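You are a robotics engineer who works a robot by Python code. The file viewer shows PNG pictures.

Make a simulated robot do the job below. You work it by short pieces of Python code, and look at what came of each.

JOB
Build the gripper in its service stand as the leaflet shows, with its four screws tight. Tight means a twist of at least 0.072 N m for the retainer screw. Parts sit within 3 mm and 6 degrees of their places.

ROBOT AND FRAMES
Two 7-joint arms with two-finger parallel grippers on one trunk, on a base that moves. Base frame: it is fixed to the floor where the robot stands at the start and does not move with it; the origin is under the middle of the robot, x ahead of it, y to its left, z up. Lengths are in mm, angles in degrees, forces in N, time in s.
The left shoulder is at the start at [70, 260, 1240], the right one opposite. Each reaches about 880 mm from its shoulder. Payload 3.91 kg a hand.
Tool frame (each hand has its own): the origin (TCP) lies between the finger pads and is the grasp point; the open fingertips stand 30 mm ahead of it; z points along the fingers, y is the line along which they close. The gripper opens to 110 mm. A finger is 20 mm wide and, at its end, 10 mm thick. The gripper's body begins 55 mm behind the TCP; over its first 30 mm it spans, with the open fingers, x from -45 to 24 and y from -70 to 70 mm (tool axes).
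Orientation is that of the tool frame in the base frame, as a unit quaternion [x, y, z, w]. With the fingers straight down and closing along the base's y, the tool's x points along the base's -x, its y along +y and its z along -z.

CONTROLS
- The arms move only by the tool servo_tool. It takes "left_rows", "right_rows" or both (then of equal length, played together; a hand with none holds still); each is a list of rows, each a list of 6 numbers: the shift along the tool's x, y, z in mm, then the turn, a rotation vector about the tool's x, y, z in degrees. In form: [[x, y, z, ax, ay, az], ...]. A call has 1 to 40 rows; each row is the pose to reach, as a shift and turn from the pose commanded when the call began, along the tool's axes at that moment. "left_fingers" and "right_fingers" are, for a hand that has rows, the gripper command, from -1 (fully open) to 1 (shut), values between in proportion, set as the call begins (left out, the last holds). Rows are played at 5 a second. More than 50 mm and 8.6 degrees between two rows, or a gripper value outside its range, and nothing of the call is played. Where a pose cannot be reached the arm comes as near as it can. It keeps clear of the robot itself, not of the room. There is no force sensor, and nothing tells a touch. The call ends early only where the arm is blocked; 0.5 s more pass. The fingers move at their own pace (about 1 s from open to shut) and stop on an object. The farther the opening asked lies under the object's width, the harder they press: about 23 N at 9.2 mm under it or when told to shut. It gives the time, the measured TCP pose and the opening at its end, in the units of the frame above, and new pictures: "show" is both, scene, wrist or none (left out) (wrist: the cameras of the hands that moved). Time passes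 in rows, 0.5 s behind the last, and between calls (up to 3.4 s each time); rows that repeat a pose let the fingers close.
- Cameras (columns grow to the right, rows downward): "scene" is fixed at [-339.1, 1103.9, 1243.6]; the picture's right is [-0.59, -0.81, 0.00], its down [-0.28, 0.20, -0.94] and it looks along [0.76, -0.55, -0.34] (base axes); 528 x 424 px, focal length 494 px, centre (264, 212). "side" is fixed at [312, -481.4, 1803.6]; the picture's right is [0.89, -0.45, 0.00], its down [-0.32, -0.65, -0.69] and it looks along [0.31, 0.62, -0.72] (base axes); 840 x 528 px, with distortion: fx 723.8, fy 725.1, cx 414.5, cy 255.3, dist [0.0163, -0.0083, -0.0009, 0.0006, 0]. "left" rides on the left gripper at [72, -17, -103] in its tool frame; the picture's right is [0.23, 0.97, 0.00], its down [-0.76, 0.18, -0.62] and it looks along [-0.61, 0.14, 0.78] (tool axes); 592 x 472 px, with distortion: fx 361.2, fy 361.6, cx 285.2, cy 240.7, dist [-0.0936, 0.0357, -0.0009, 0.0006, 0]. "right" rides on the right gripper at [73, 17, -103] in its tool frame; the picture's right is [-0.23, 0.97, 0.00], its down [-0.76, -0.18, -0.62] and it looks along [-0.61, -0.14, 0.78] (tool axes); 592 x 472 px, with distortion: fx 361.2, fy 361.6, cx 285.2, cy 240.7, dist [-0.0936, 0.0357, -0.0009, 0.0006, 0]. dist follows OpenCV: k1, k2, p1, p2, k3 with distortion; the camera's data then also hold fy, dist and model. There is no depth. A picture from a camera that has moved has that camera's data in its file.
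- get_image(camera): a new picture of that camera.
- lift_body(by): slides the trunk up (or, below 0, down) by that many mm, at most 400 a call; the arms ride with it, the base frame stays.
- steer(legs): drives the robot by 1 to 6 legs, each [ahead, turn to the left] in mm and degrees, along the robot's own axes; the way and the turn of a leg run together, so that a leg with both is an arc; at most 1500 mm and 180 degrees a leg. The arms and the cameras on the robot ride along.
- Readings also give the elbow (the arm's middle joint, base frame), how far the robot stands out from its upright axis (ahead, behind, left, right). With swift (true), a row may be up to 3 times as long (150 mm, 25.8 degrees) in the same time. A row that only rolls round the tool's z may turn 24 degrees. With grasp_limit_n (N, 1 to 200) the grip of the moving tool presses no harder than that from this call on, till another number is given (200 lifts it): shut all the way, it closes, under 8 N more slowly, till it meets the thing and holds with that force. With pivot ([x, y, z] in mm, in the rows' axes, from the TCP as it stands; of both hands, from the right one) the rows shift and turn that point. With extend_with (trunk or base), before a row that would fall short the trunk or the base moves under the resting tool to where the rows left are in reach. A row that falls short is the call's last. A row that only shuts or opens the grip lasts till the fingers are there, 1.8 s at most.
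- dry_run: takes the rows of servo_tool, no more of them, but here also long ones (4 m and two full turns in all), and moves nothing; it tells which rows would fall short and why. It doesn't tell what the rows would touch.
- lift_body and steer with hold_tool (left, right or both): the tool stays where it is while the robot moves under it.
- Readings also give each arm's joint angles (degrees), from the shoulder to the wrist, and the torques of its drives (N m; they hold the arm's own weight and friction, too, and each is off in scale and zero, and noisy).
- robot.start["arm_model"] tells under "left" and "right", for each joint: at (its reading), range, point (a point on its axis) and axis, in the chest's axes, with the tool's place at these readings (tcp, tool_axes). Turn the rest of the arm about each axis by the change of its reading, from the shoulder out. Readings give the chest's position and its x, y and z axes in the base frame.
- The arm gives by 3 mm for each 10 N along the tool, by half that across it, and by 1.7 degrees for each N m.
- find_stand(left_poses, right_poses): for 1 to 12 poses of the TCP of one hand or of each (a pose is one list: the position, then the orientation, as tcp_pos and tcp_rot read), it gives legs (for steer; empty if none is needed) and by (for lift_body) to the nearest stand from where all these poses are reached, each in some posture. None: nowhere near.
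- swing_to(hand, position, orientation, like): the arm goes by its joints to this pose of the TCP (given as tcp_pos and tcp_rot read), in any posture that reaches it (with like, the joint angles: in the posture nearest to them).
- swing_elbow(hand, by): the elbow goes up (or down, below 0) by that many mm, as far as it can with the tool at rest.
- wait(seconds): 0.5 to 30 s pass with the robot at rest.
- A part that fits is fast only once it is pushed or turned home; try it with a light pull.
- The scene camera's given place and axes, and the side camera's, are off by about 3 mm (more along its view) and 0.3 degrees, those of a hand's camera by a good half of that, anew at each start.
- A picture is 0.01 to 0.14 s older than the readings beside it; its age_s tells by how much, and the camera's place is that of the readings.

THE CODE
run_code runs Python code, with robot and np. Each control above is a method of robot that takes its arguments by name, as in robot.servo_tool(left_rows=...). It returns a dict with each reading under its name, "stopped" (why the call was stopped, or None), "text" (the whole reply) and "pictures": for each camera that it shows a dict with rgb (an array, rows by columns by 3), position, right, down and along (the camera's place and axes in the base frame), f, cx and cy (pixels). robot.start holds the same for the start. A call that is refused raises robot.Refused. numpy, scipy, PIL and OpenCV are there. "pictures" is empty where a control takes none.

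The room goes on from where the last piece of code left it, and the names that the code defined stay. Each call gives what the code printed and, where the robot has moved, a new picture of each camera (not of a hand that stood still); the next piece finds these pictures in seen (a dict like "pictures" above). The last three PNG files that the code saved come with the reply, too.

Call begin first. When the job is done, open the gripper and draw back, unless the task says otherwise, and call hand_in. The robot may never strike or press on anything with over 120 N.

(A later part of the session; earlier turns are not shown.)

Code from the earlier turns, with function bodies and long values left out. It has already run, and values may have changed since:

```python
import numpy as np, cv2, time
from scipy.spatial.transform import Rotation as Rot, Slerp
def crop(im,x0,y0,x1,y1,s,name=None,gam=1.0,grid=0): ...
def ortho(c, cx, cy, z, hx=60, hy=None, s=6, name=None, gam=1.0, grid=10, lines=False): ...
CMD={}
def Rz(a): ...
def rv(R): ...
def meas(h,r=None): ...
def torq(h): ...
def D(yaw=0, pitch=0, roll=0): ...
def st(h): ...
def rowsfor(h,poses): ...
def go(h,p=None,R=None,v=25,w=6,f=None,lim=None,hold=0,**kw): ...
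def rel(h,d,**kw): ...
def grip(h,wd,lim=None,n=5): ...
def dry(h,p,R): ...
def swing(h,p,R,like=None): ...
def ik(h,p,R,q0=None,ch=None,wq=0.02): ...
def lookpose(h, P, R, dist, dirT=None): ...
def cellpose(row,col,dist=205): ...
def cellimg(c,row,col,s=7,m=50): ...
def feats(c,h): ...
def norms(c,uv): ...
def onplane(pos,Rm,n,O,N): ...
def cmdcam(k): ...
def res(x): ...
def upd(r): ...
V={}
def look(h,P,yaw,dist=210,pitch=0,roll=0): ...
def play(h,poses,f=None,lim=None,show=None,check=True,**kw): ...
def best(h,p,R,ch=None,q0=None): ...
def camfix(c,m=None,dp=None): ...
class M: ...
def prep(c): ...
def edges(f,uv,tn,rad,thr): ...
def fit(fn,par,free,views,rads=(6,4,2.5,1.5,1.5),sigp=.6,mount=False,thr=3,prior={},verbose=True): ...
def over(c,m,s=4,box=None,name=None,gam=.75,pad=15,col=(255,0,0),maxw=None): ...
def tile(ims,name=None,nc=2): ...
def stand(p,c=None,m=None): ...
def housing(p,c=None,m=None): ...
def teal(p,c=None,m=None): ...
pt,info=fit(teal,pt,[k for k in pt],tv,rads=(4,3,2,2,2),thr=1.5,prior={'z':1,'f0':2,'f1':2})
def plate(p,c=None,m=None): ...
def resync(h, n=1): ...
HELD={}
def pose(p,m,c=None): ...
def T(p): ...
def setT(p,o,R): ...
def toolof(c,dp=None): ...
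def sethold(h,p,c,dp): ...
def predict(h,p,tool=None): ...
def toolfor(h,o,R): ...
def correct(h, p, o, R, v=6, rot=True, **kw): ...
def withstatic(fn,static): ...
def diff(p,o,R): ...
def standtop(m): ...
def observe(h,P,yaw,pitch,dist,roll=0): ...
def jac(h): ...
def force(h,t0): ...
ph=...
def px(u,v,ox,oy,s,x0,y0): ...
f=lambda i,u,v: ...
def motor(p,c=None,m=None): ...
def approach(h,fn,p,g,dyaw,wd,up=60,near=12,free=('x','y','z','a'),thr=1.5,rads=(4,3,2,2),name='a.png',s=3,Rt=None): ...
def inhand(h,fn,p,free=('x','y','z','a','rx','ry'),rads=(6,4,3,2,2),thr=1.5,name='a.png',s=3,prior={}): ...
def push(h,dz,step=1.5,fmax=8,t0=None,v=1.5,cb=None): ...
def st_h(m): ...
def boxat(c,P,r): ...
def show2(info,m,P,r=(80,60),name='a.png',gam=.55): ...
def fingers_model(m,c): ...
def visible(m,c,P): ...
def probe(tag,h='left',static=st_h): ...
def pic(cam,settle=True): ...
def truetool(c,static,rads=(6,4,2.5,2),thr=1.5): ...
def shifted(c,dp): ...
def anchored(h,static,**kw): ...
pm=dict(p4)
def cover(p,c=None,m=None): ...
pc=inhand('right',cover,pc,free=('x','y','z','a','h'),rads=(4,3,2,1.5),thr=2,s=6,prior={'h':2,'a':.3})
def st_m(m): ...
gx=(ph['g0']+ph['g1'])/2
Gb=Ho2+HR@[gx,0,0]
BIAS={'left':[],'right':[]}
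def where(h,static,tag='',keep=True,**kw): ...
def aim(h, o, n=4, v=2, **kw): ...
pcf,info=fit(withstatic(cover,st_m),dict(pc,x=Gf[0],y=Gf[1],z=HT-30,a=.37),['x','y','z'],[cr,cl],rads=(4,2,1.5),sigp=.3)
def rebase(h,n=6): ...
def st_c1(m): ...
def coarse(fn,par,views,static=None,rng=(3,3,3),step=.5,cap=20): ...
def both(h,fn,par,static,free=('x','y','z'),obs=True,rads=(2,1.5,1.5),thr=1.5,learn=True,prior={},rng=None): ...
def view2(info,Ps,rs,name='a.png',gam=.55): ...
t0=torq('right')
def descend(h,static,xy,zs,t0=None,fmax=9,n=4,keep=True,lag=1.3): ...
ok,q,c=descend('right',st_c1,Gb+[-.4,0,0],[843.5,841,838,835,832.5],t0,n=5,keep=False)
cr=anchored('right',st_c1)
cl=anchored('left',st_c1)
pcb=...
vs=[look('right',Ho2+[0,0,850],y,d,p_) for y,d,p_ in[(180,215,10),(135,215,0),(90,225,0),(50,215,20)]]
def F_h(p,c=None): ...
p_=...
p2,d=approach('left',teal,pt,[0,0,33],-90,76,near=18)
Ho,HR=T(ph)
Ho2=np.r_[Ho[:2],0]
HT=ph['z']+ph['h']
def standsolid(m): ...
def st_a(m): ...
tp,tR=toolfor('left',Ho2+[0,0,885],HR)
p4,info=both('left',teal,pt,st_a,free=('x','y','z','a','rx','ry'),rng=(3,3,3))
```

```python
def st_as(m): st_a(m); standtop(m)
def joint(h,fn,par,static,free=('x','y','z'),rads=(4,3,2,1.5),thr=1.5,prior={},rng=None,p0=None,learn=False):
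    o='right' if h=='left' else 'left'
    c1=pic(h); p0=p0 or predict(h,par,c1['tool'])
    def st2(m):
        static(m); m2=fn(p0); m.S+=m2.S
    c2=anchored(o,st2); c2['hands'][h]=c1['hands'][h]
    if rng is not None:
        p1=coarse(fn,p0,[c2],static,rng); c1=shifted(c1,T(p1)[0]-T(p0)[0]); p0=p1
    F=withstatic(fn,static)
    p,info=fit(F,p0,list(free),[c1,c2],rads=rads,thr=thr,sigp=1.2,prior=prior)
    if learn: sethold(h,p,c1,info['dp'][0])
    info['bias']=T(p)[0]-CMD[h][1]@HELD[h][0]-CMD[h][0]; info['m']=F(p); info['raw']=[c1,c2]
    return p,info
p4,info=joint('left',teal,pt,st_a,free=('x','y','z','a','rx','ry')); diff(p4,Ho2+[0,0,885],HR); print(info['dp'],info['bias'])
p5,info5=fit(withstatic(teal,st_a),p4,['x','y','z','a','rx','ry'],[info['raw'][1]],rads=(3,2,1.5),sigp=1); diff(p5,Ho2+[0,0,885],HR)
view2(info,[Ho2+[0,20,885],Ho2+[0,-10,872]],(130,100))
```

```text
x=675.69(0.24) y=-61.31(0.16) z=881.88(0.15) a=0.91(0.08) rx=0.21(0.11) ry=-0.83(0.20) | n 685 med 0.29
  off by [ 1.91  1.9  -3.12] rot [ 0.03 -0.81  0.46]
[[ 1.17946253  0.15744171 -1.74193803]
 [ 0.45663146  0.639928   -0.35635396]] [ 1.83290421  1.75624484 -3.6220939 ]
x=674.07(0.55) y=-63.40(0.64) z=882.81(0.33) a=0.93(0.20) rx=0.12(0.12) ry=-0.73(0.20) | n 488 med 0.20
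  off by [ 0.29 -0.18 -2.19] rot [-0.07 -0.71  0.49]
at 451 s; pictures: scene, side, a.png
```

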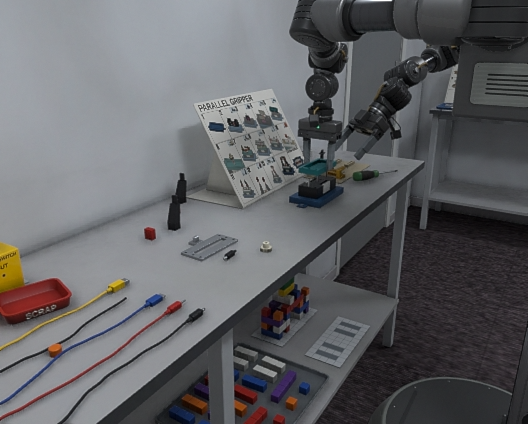

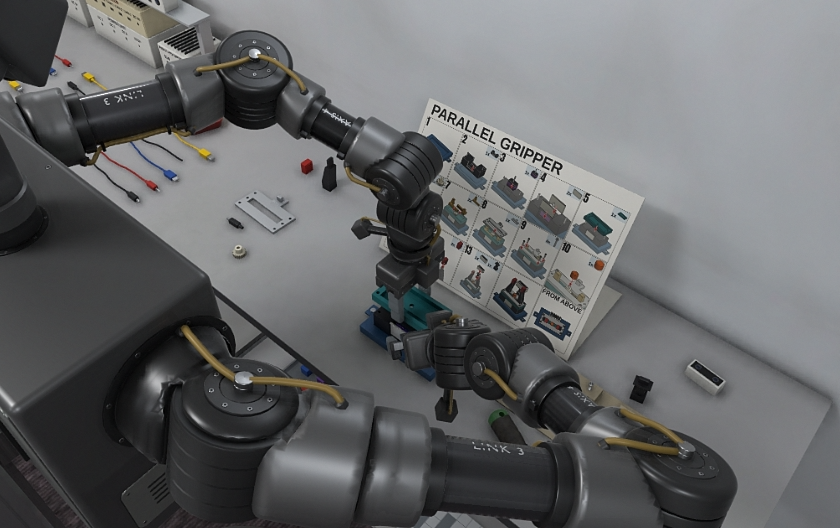

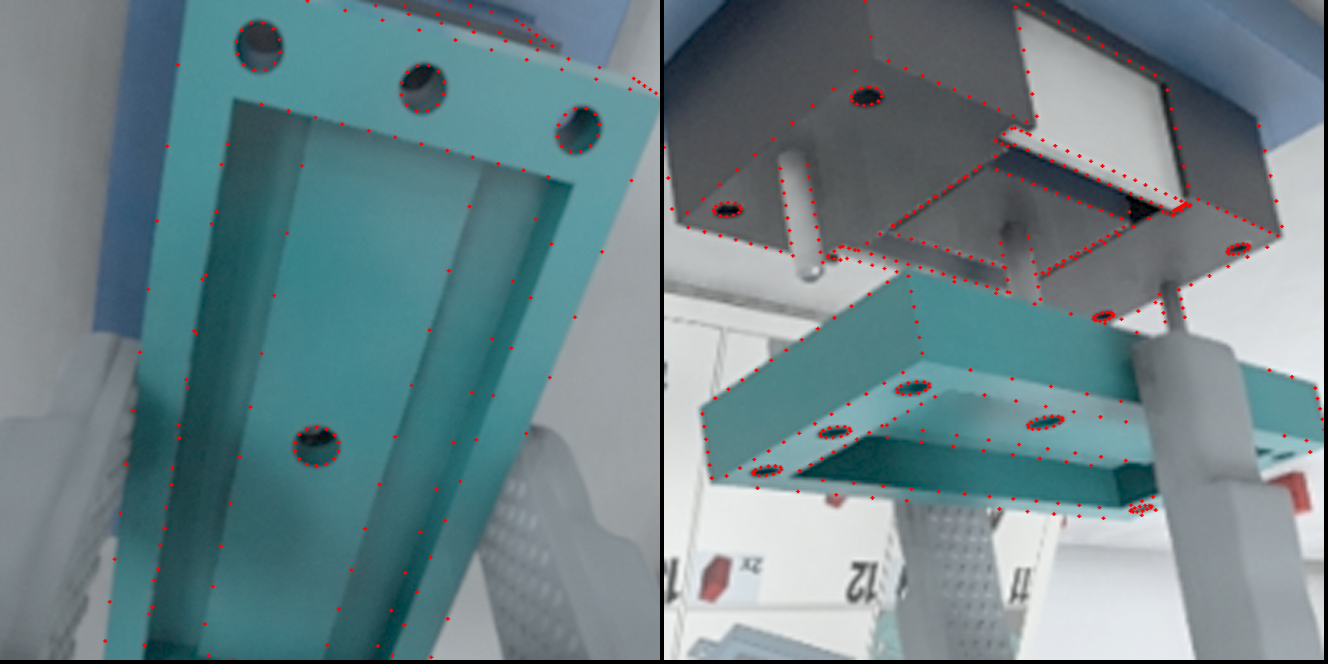

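```python
dR=Rot.from_rotvec([0,.75,-.47],degrees=True).as_matrix(); cp_,cR_=CMD['left']; off=cR_@HELD['left'][0]
go('left',cp_+off-dR@off+[0,0,1],dR@cR_)
c1=pic('left'); cA=pic('right')
observe('right',Ho2+[0,-25,862],90,42,235); cB=pic('right')
observe('right',Ho2+[0,-25,862],122,36,235); cC=pic('right')
F_=withstatic(teal,st_as)
p0=dict(p5,z=883.5,a=.45,ry=0)
p5,info5=fit(F_,p0,['x','y','z','a','rx','ry','h','hx','hy'],[cA,cB,cC],rads=(4,3,2,1.5),sigp=1); diff(p5,Ho2+[0,0,885],HR); print(info5['dp'])
tile([over(c,F_(p5),3,box=boxat(c,Ho2+[0,-10,868],100),gam=.6) for c in info5['cams'][1:]],'a.png');
p6,info6=fit(F_,p5,['x','y','z','a'],[c1],rads=(4,3,2,1.5),sigp=1.5); diff(p6,Ho2+[0,0,885],HR); print(info6['dp'],c1['tool'][0],meas('left')[0],CMD['left'][0])
```

```text
right p [ 665.6 -170.5  941.9] ypr [89.9 42.3 -0.1] w 109.7 | err [-1.6  0.8 -1.9] [ 0.3 -0.1 -0.2] q [  81.   48. -103.  104.  -37.   14.   57.] stop None
right p [ 706.6 -152.3  950.8] ypr [122.4  35.9  -0.3] w 109.7 | err [-0.9  2.2 -1.3] [-0.  -0.2  0.3] q [  91.   27. -115.   78.  -50.   39.   26.] stop None
x=674.40(0.08) y=-63.50(0.16) z=883.58(0.11) a=0.18(0.08) rx=0.32(0.06) ry=-0.26(0.13) h=14.90(0.09) hx=29.18(0.09) hy=62.19(0.15) | n 1602 med 0.23
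  off by [ 0.62 -0.28 -1.42] rot [ 0.13 -0.24 -0.27]
[[-0.42737716 -1.20903684 -1.00314889]
 [ 0.86544081 -1.27827283 -0.66335809]
 [-0.30337655 -0.70352035  0.32756931]]
x=674.24(0.19) y=-63.80(0.15) z=884.07(0.80) a=0.10(0.09) | n 204 med 0.35
  off by [ 0.46 -0.58 -0.93] rot [ 0.13 -0.24 -0.34]
[[ 0.38378629 -0.45771467 -0.70574687]] [673.53305452 -62.94722569 918.20883697] [674.41658811 -63.16633345 917.        ] [673.65808136 -62.90809122 918.95768942]
at 458 s; pictures: scene, right, side, a.png
```

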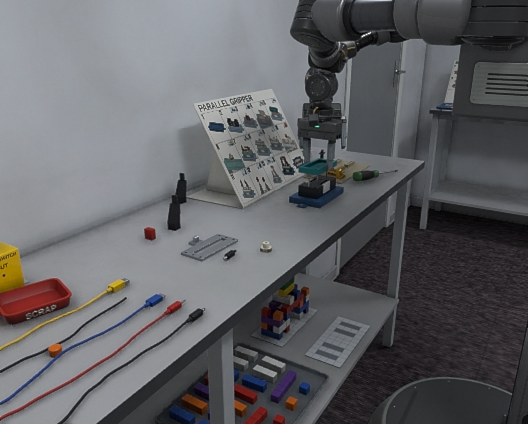

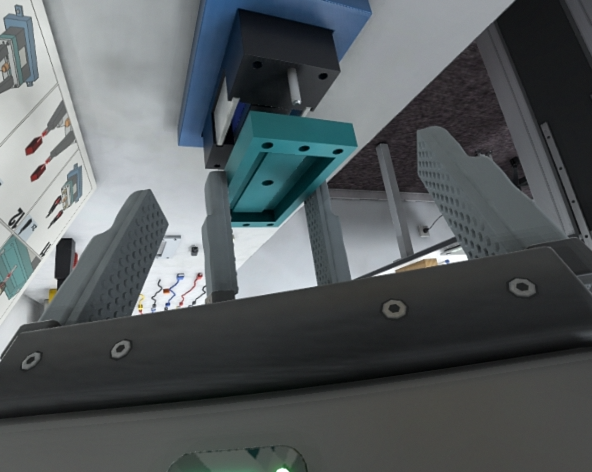

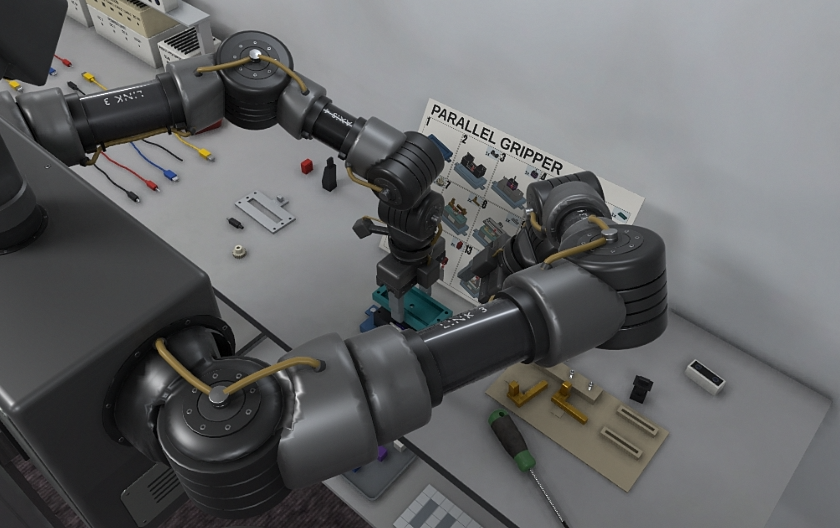

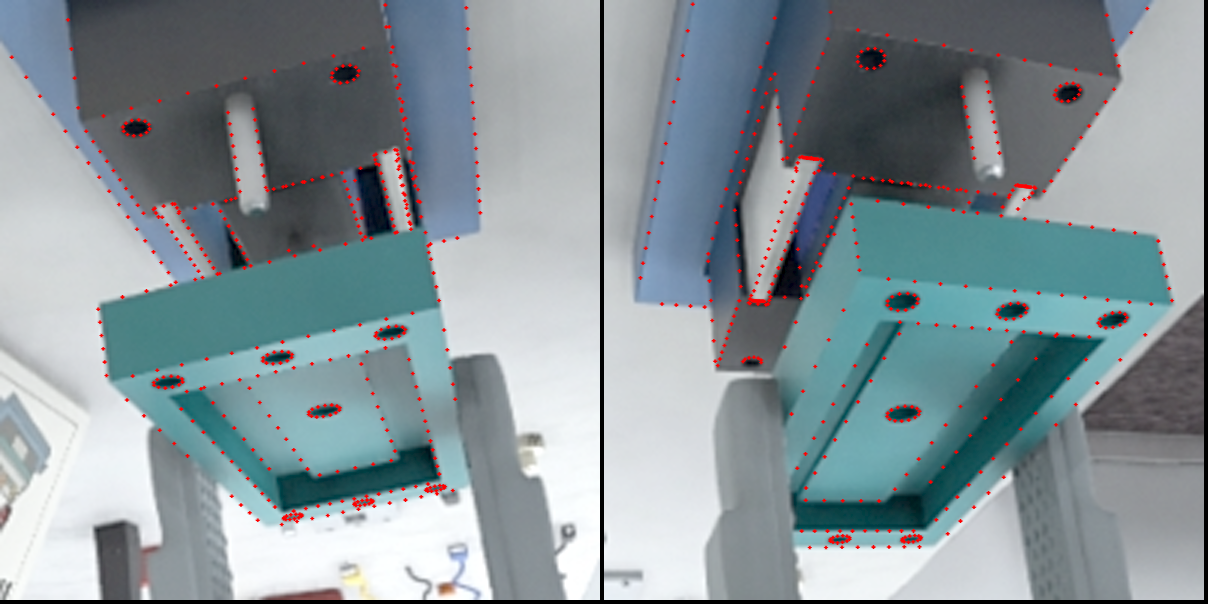

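```python
pt.update(h=p5['h'],hx=29.1,hy=62.15)
HELD['left']=(c1['tool'][1].T@(T(p6)[0]-c1['tool'][0]-info6['dp'][0]),c1['tool'][1].T@T(p5)[1])
BIAS['left']=[T(p5)[0]-CMD['left'][1]@HELD['left'][0]-CMD['left'][0]]
dR=HR@T(p5)[1].T; cp_,cR_=CMD['left']; off=cR_@HELD['left'][0]
go('left',cp_+off-dR@off+[-.6,.3,0],dR@cR_)
def descend2(h,fn,par,static,xy,zs,R,t0=None,fmax=9,n=4,keep=True,lag=1.5,free=('x','y','z')):
    for z in zs:
        o=np.r_[xy[:2],z]; aim(h,o,n); F=force(h,t0) if t0 is not None else np.zeros(3)
        c=pic(h); p0=predict(h,par,(CMD[h][0]+np.mean(BIAS[h][-n:],0),c['tool'][1]))
        import io,contextlib
        with contextlib.redirect_stdout(io.StringIO()):
            p,info=joint(h,fn,par,static,free=free,p0=p0,rng=(1.5,1.5,2),rads=(3,2,1.5))
        q=T(p)[0]; print('  z %.1f err'%z,(q-o).round(2),'yaw %.2f'%rv(T(p)[1]@R.T)[2],'F',F.round(1))
        if F[2]>fmax or q[2]-z>lag: return False,p,info
        if keep: BIAS[h].append(info['bias'])
    return True,p,info
t0=torq('left')
ok,p4,info=descend2('left',teal,pt,st_as,Ho2,[882,880,878,875,872],HR,t0,free=('x','y','z','a'))
view2(info,[Ho2+[0,20,875],Ho2+[0,-10,868]],(130,100))
```

```text
z 882.0 err [ 1.41 -0.52  0.67] yaw -0.42 F [-0.1  0.3  0.2]
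  z 880.0 err [0.48 0.59 0.91] yaw -0.30 F [-0.1  0.6  0.7]
  z 878.0 err [-0.32  0.13  1.45] yaw -0.34 F [-1.  -0.5 -0. ]
  z 875.0 err [-0.38  0.85  1.47] yaw -0.29 F [-0.1  0.6  1.5]
  z 872.0 err [-0.76 -0.08 -0.13] yaw -0.34 F [-0.3  0.5  0.3]
at 470 s; pictures: scene, left, side, a.png
```

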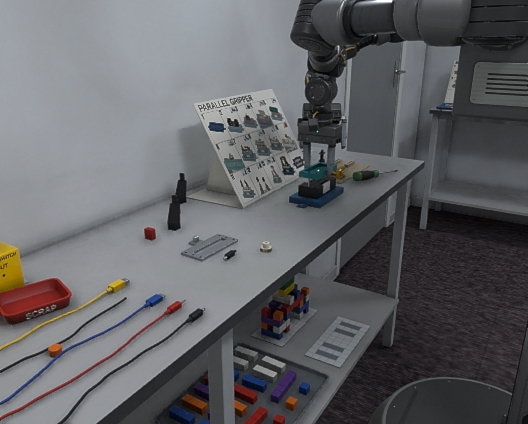

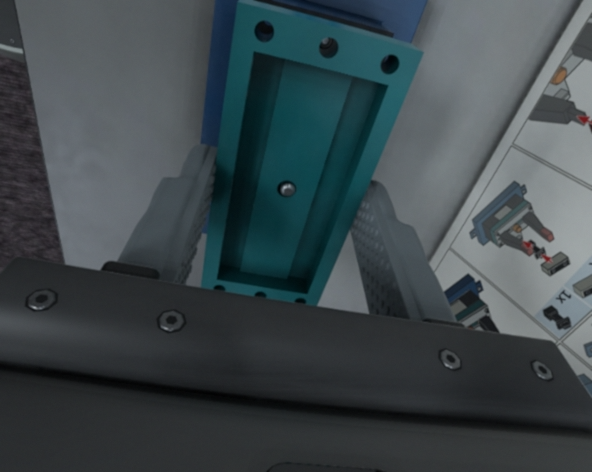

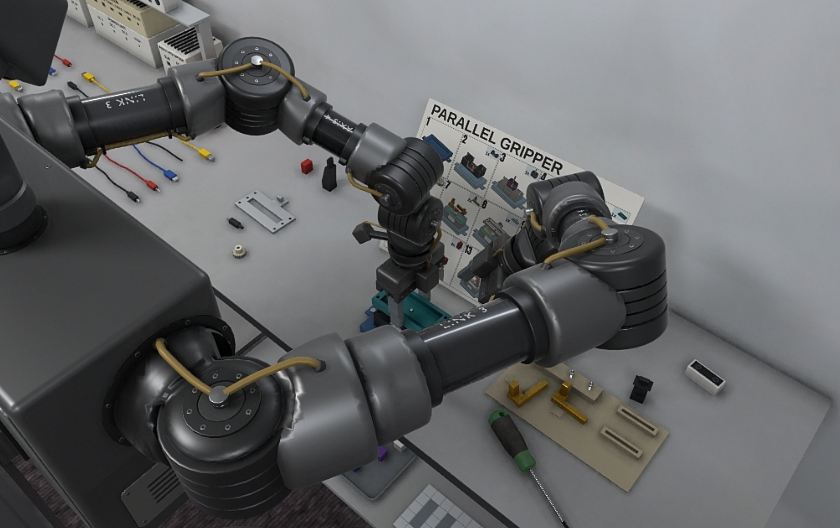

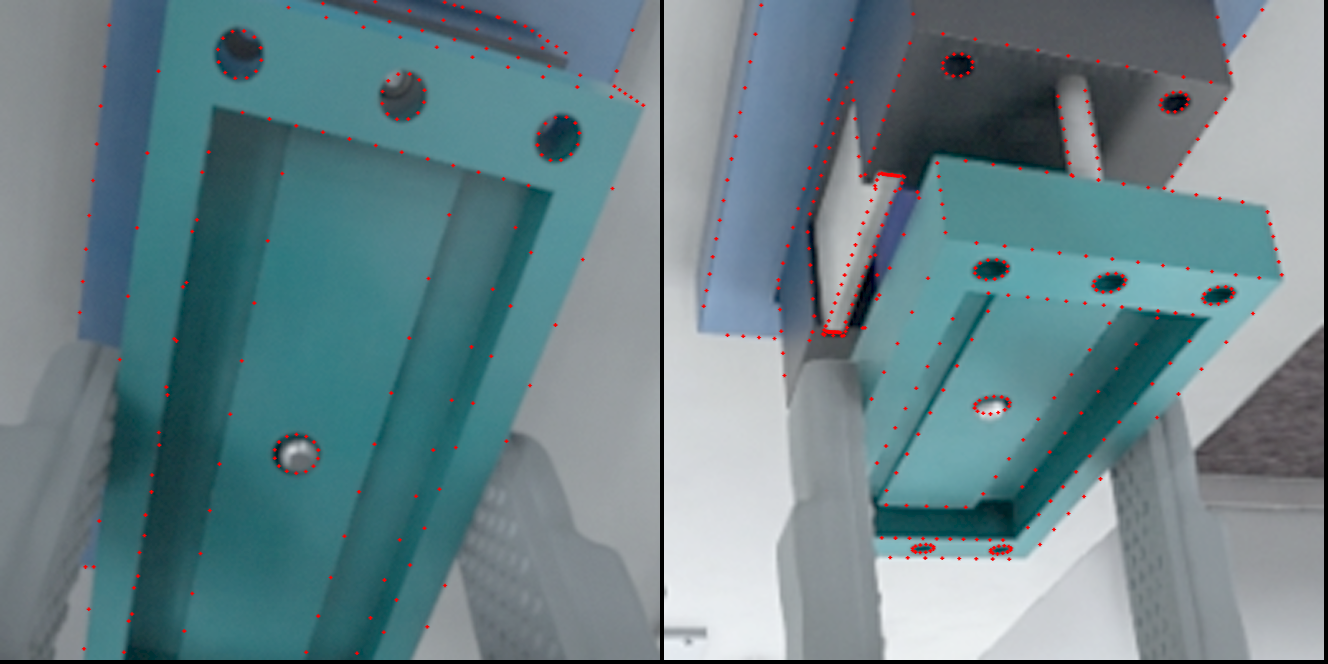

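```python
go('left',CMD['left'][0]+[0.4,0,0],Rz(.3)@CMD['left'][1])
ok,p4,info=descend2('left',teal,pt,st_as,Ho2,[870,868,865.5,862,857,852,848.5],HR,t0,free=('x','y','z','a'),n=6,keep=False,lag=2)
if ok: push('left',4.5,1.5,fmax=7,t0=t0); p4,info=joint('left',teal,pt,st_as,free=('x','y','z','a','rx','ry')); diff(p4,Ho2+[0,0,HT],HR)
view2(info,[Ho2+[0,20,860],Ho2+[0,-10,858]],(130,100))
```

```text
z 870.0 err [-0.71  0.6   0.85] yaw 0.23 F [-0.4 -0.3  0.6]
  z 868.0 err [-0.27  0.22  0.48] yaw 0.07 F [ 0.7 -0.6  2.6]
  z 865.5 err [ 0.04  0.06 -0.47] yaw 0.24 F [0.  0.3 0.1]
  z 862.0 err [-0.74  1.51 -1.58] yaw 0.02 F [ 1.9 -0.2 -0.1]
  z 857.0 err [ 0.43 -0.98  0.06] yaw 0.08 F [-0.1  1.1  0.6]
  z 852.0 err [-0.34 -1.25 -0.48] yaw 0.12 F [1.1 1.7 0.4]
  z 848.5 err [ 0.3  -1.36  0.06] yaw 0.14 F [1.2 1.2 1.2]
   cmd dz -1.5 meas dz 0.0 xy [672.8 -62.3] F [ 1.  -0.7 -0.1]
   cmd dz -3.0 meas dz 0.0 xy [673.  -62.4] F [0.3 0.8 4.3]
   cmd dz -4.5 meas dz -0.1 xy [672.9 -62.3] F [1.  0.  7.1]
x=673.45(0.11) y=-61.61(0.11) z=847.36(0.23) a=0.67(0.08) rx=-0.33(0.14) ry=0.19(0.37) | n 498 med 0.26
  off by [-0.34  1.61  0.14] rot [-0.52  0.2   0.23]
at 488 s; pictures: scene, left, side, a.png
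```

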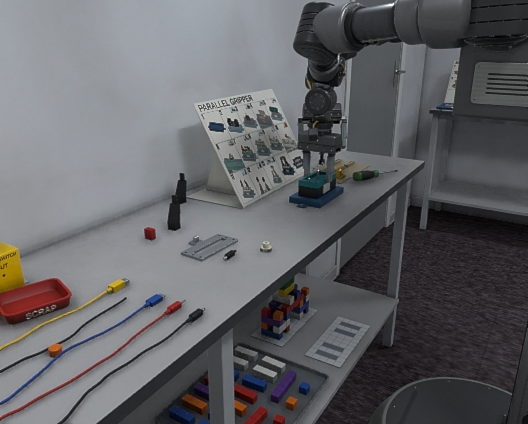

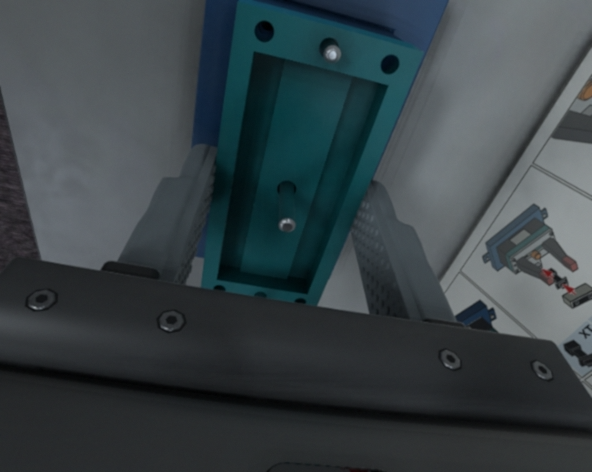

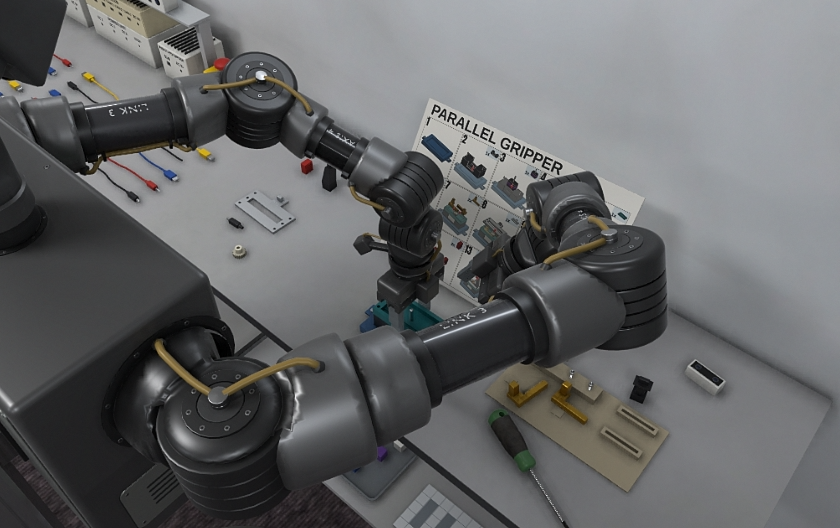

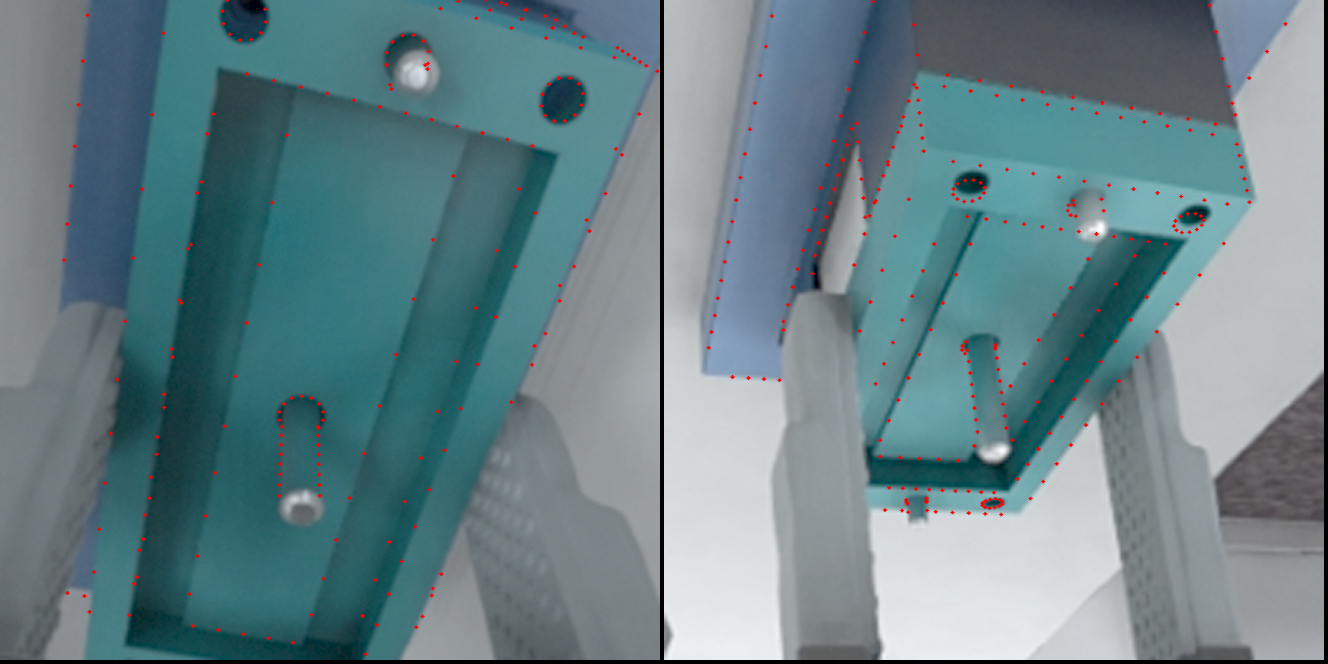

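```python
rel('left',[0,0,3],v=2); grip('left',76); rel('left',[0,0,90],v=15); rebase('left')
go('left',[620,300,960],D(-90),f=-1,v=30)
V['pin',0]=look('left',[612,312,810],-160,185,10); V['pin',1]=look('left',[612,312,810],-90,170,0)
go('left',[612,312,940],D(-90))
go('right',[690,-110,975],D(150))
vs=[look('right',Ho2+[0,0,860],y,d,p_) for y,d,p_ in[(180,205,10),(135,205,0),(90,215,0),(50,205,20)]]
def asm(p,m,stand=True):
    if stand: standtop(m)
    else: standsolid(m)
    o=np.array([p['x'],p['y'],0]); 
    m.at(o+[0,0,ph['z']],p['a']); a,b=29.05,62.1; m.solid(-a,a,-b,b,0,38)
    for s in(1,-1):
        for t in(1,-1): m.line([s*a,t*b,9],[s*a,t*b,38],5)
    teal(dict(pt,x=p['x'],y=p['y'],a=p['a'],rx=0,ry=0,z=p['tz'],**{k:p[k] for k in('ix','iy','f0','f1','rw','sx','sy','sr') if k in p}),None,m)
    m.at(o,p['a'])
    for s in(1,-1): m.cyl(0,s*p['sy'],2.35,p['tz']+pt['h'],869,bottom=False,ns=4,n=12)
    m.cyl(p['mx_'],p['my_'],2.95,p['tz']+p['f1'],879.2,bottom=False,n=12)
    return m
A=dict(x=ph['x'],y=ph['y'],a=ph['a'],tz=847.3,mx_=0,my_=0,**{k:pt[k] for k in('ix','iy','f0','f1','rw','sx','sy','sr')})
A,info=fit(lambda p,c=None:asm(p,M()),A,list(A),vs,rads=(4,3,2,1.5),sigp=1)
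tile([over(c,asm(A,M()),2.6,gam=.6) for c in info['cams']],'a.png');
```

```text
x=673.48(0.07) y=-63.02(0.09) a=0.52(0.04) tz=847.58(0.14) mx_=0.16(0.10) my_=0.07(0.10) ix=22.08(0.06) iy=50.08(0.07) f0=4.15(0.27) f1=6.49(0.16) rw=11.87(0.07) sx=20.07(0.07) sy=56.18(0.06) sr=2.75(0.05) | n 1389 med 0.16
at 515 s; pictures: scene, right, left, side, a.png
```

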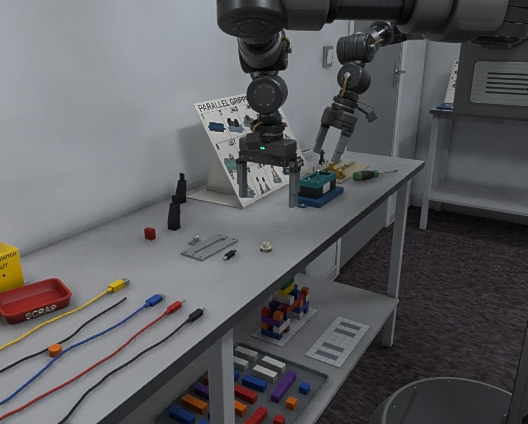

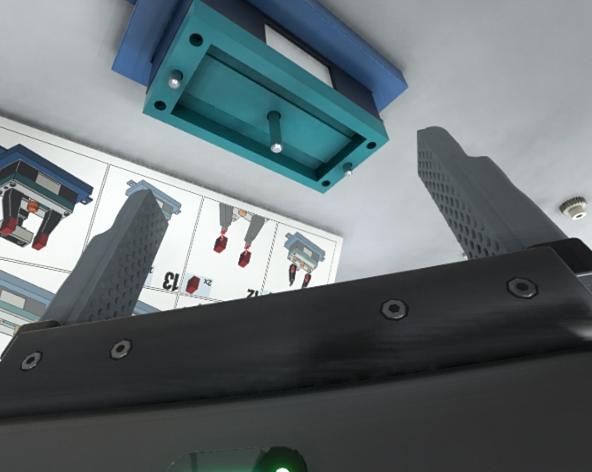

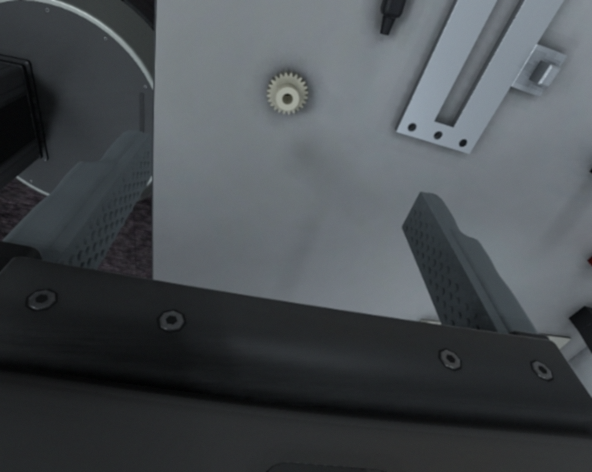

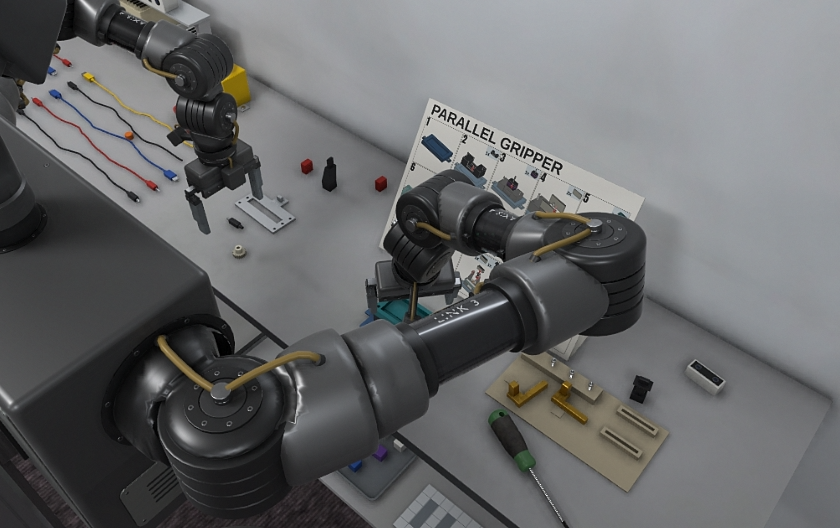

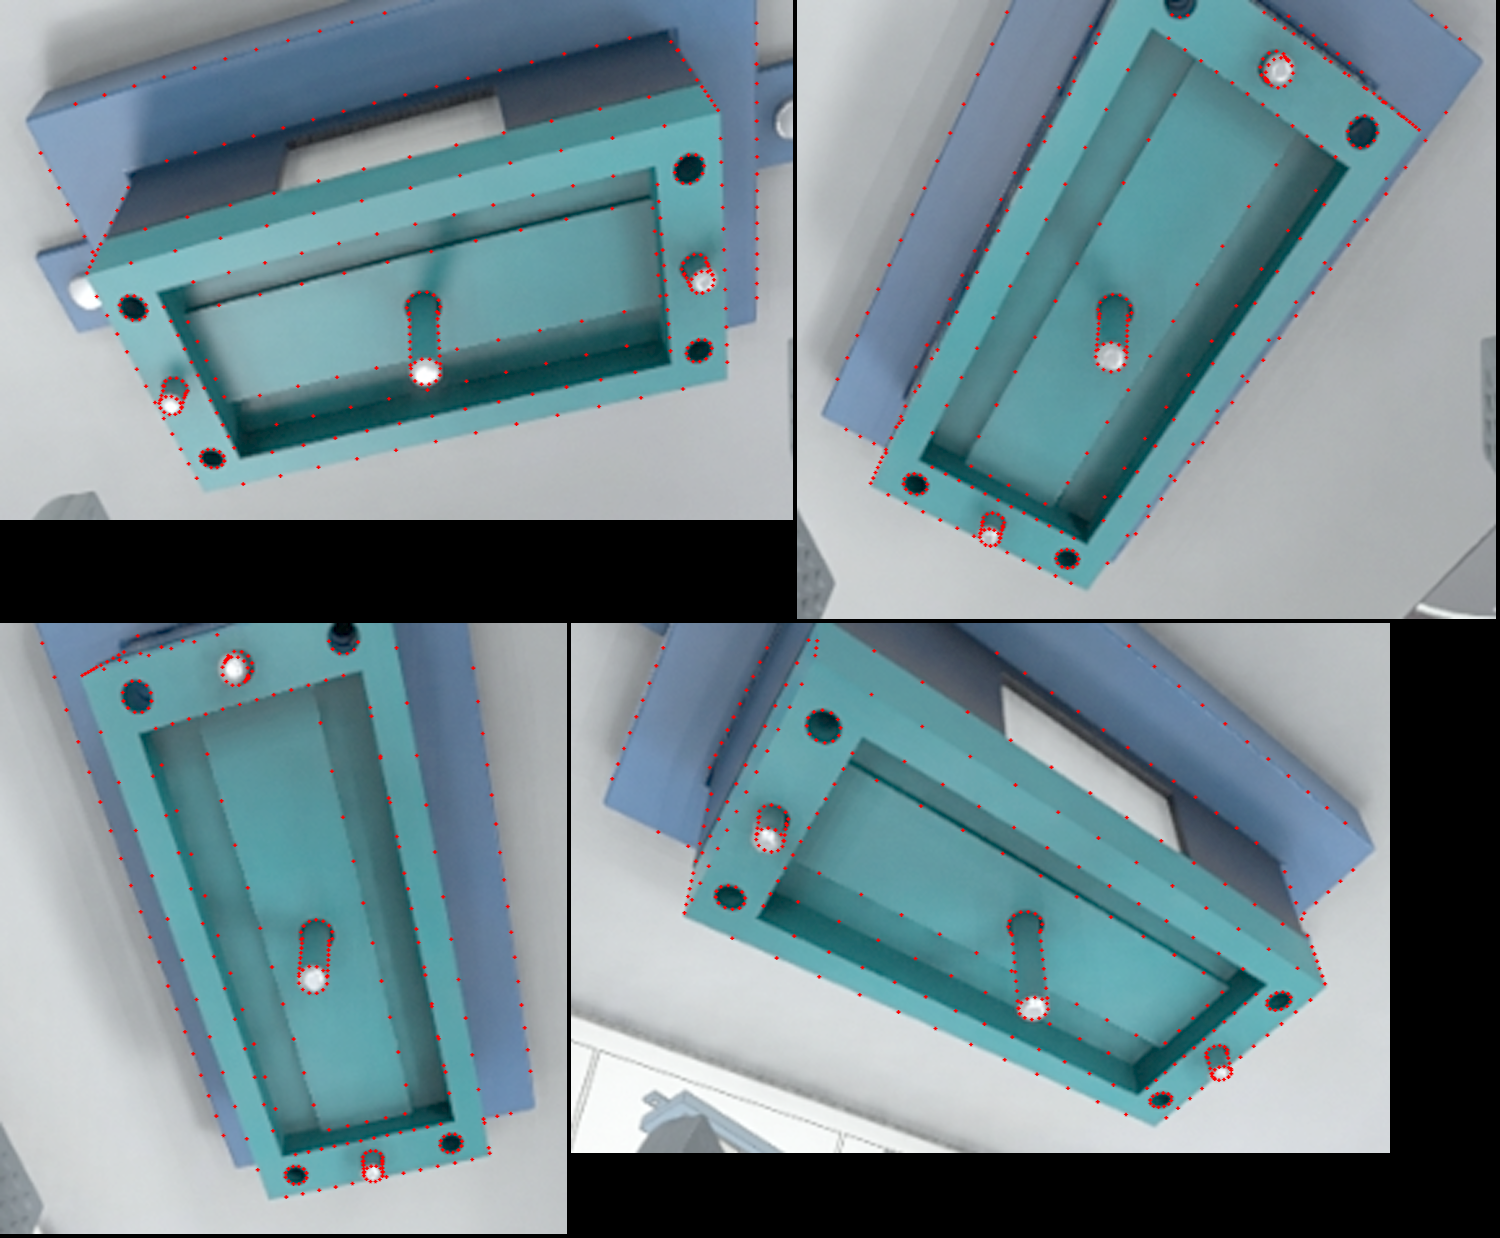

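```python
def pinion(p,c=None,m=None):
    m=pose(p,m or M()); m.cyl(0,0,p['hr'],p['gh'],p['h'],n=28,bottom=True); m.circ(0,0,p['br'],p['h'],20)
    a=np.arange(16)*np.pi/8; N=np.r_[np.c_[np.cos(a),np.sin(a),0*a],[[0,0,1],[0,0,-1]]]; m.hs(N,np.r_[np.full(16,p['gr']),p['gh'],0])
    return m
pv=[V['pin',5],V['pin',0],V['pin',1]]
pn=dict(x=609.5,y=319,z=800,a=0,hr=6.5,br=3.2,h=19,gh=8,gr=12)
pn=coarse(pinion,pn,pv,rng=(5,5,3),step=1)
pn,info=fit(pinion,pn,['x','y','h','hr','br','gh'],pv,rads=(3,2,1.5),prior={'gh':2})
tile([over(c,pinion(pn),7,pad=20) for c in info['cams']]+[ortho(info['cams'][2],pn['x'],pn['y'],808,16,16,16,grid=5)],'a.png',4)
rv_=[V['rack',0],V['rack',1]]
tile([ortho(camfix(c),727,-310,811,50,70,7,gam=.8) for c in rv_],'b.png',1);
```

```text
coarse [ 0.  0. -2.]
x=609.51(0.37) y=318.51(0.52) h=18.49(0.98) hr=7.12(0.07) br=3.18(0.07) gh=8.21(1.06) | n 218 med 0.10
at 515 s; pictures: b.png
```

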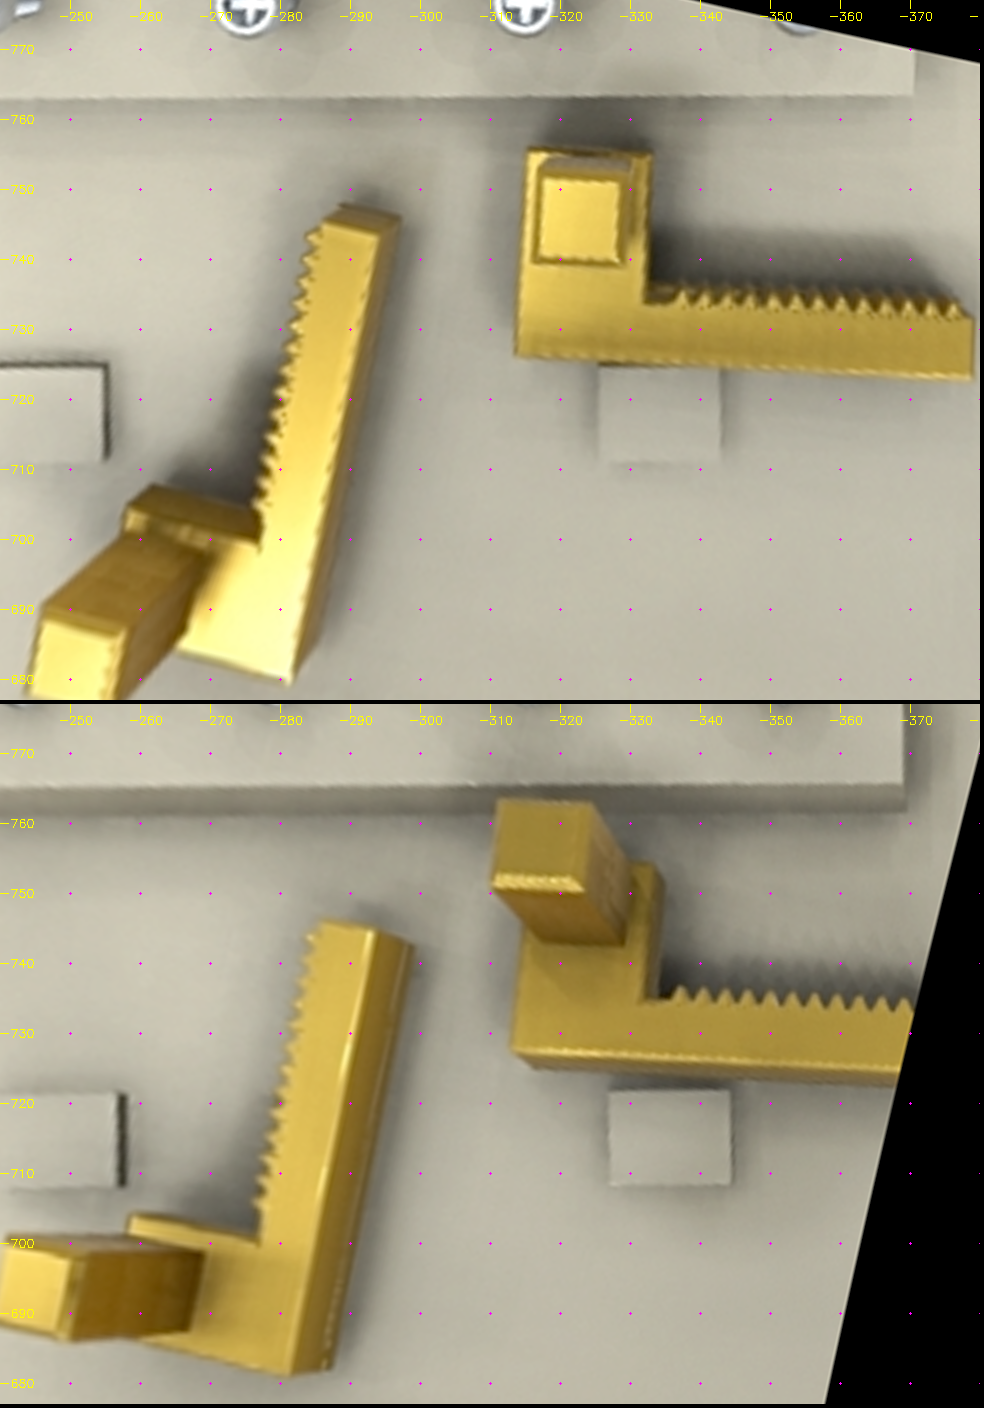

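```python
tile([over(c,pinion(pn),6,pad=20) for c in info['cams']]+[ortho(info['cams'][2],pn['x'],pn['y'],808,16,16,14,grid=5)],'c.png',2)
go('right',[700,-290,975],D(90,0),v=30)
for i,(P,yaw,d,p_) in enumerate([([725,-310,812],90,225,25),([720,-305,812],30,205,20),([725,-310,812],150,215,15),([725,-310,812],230,215,5)]):
    V['rack',10+i]=look('right',P,yaw,d,p_); st('right')
tile([crop(V['rack',10+i],130,0,460,250,2.1) for i in range(4)],'a.png');
```

```text
right p [ 719.6 -356.5  907.1] ypr [90.2 25.1 -0.1] w 109.7 | err [ 0.3  1.9 -0.4] [ 0.1 -0.1  0.1] q [  89.   49. -116.   80.  -49.   25.   36.] stop None
right p [ 694.5 -316.3  895.7] ypr [30.1 20.3  0.4] w 109.7 | err [-0.2 -0.9 -0.4] [ 0.5 -0.   0.3] q [  82.   53. -107.  105.  -49.  -17.  107.] stop None
right p [ 744.4 -326.4  905.4] ypr [150.   15.1  -0.3] w 109.7 | err [-0.3  0.3 -0.9] [ 0.3 -0.  -0.1] q [  92.   27. -127.   62.  -64.   32.  -22.] stop None
right p [ 732.5 -305.5  909.8] ypr [-129.9    5.     0. ] w 109.7 | err [-1.7  0.8  0.5] [-0.  -0.   0.1] q [  97.   28. -127.   82.  -62.   11.  -86.] stop None
at 531 s; pictures: scene, right, side, c.png, a.png
```

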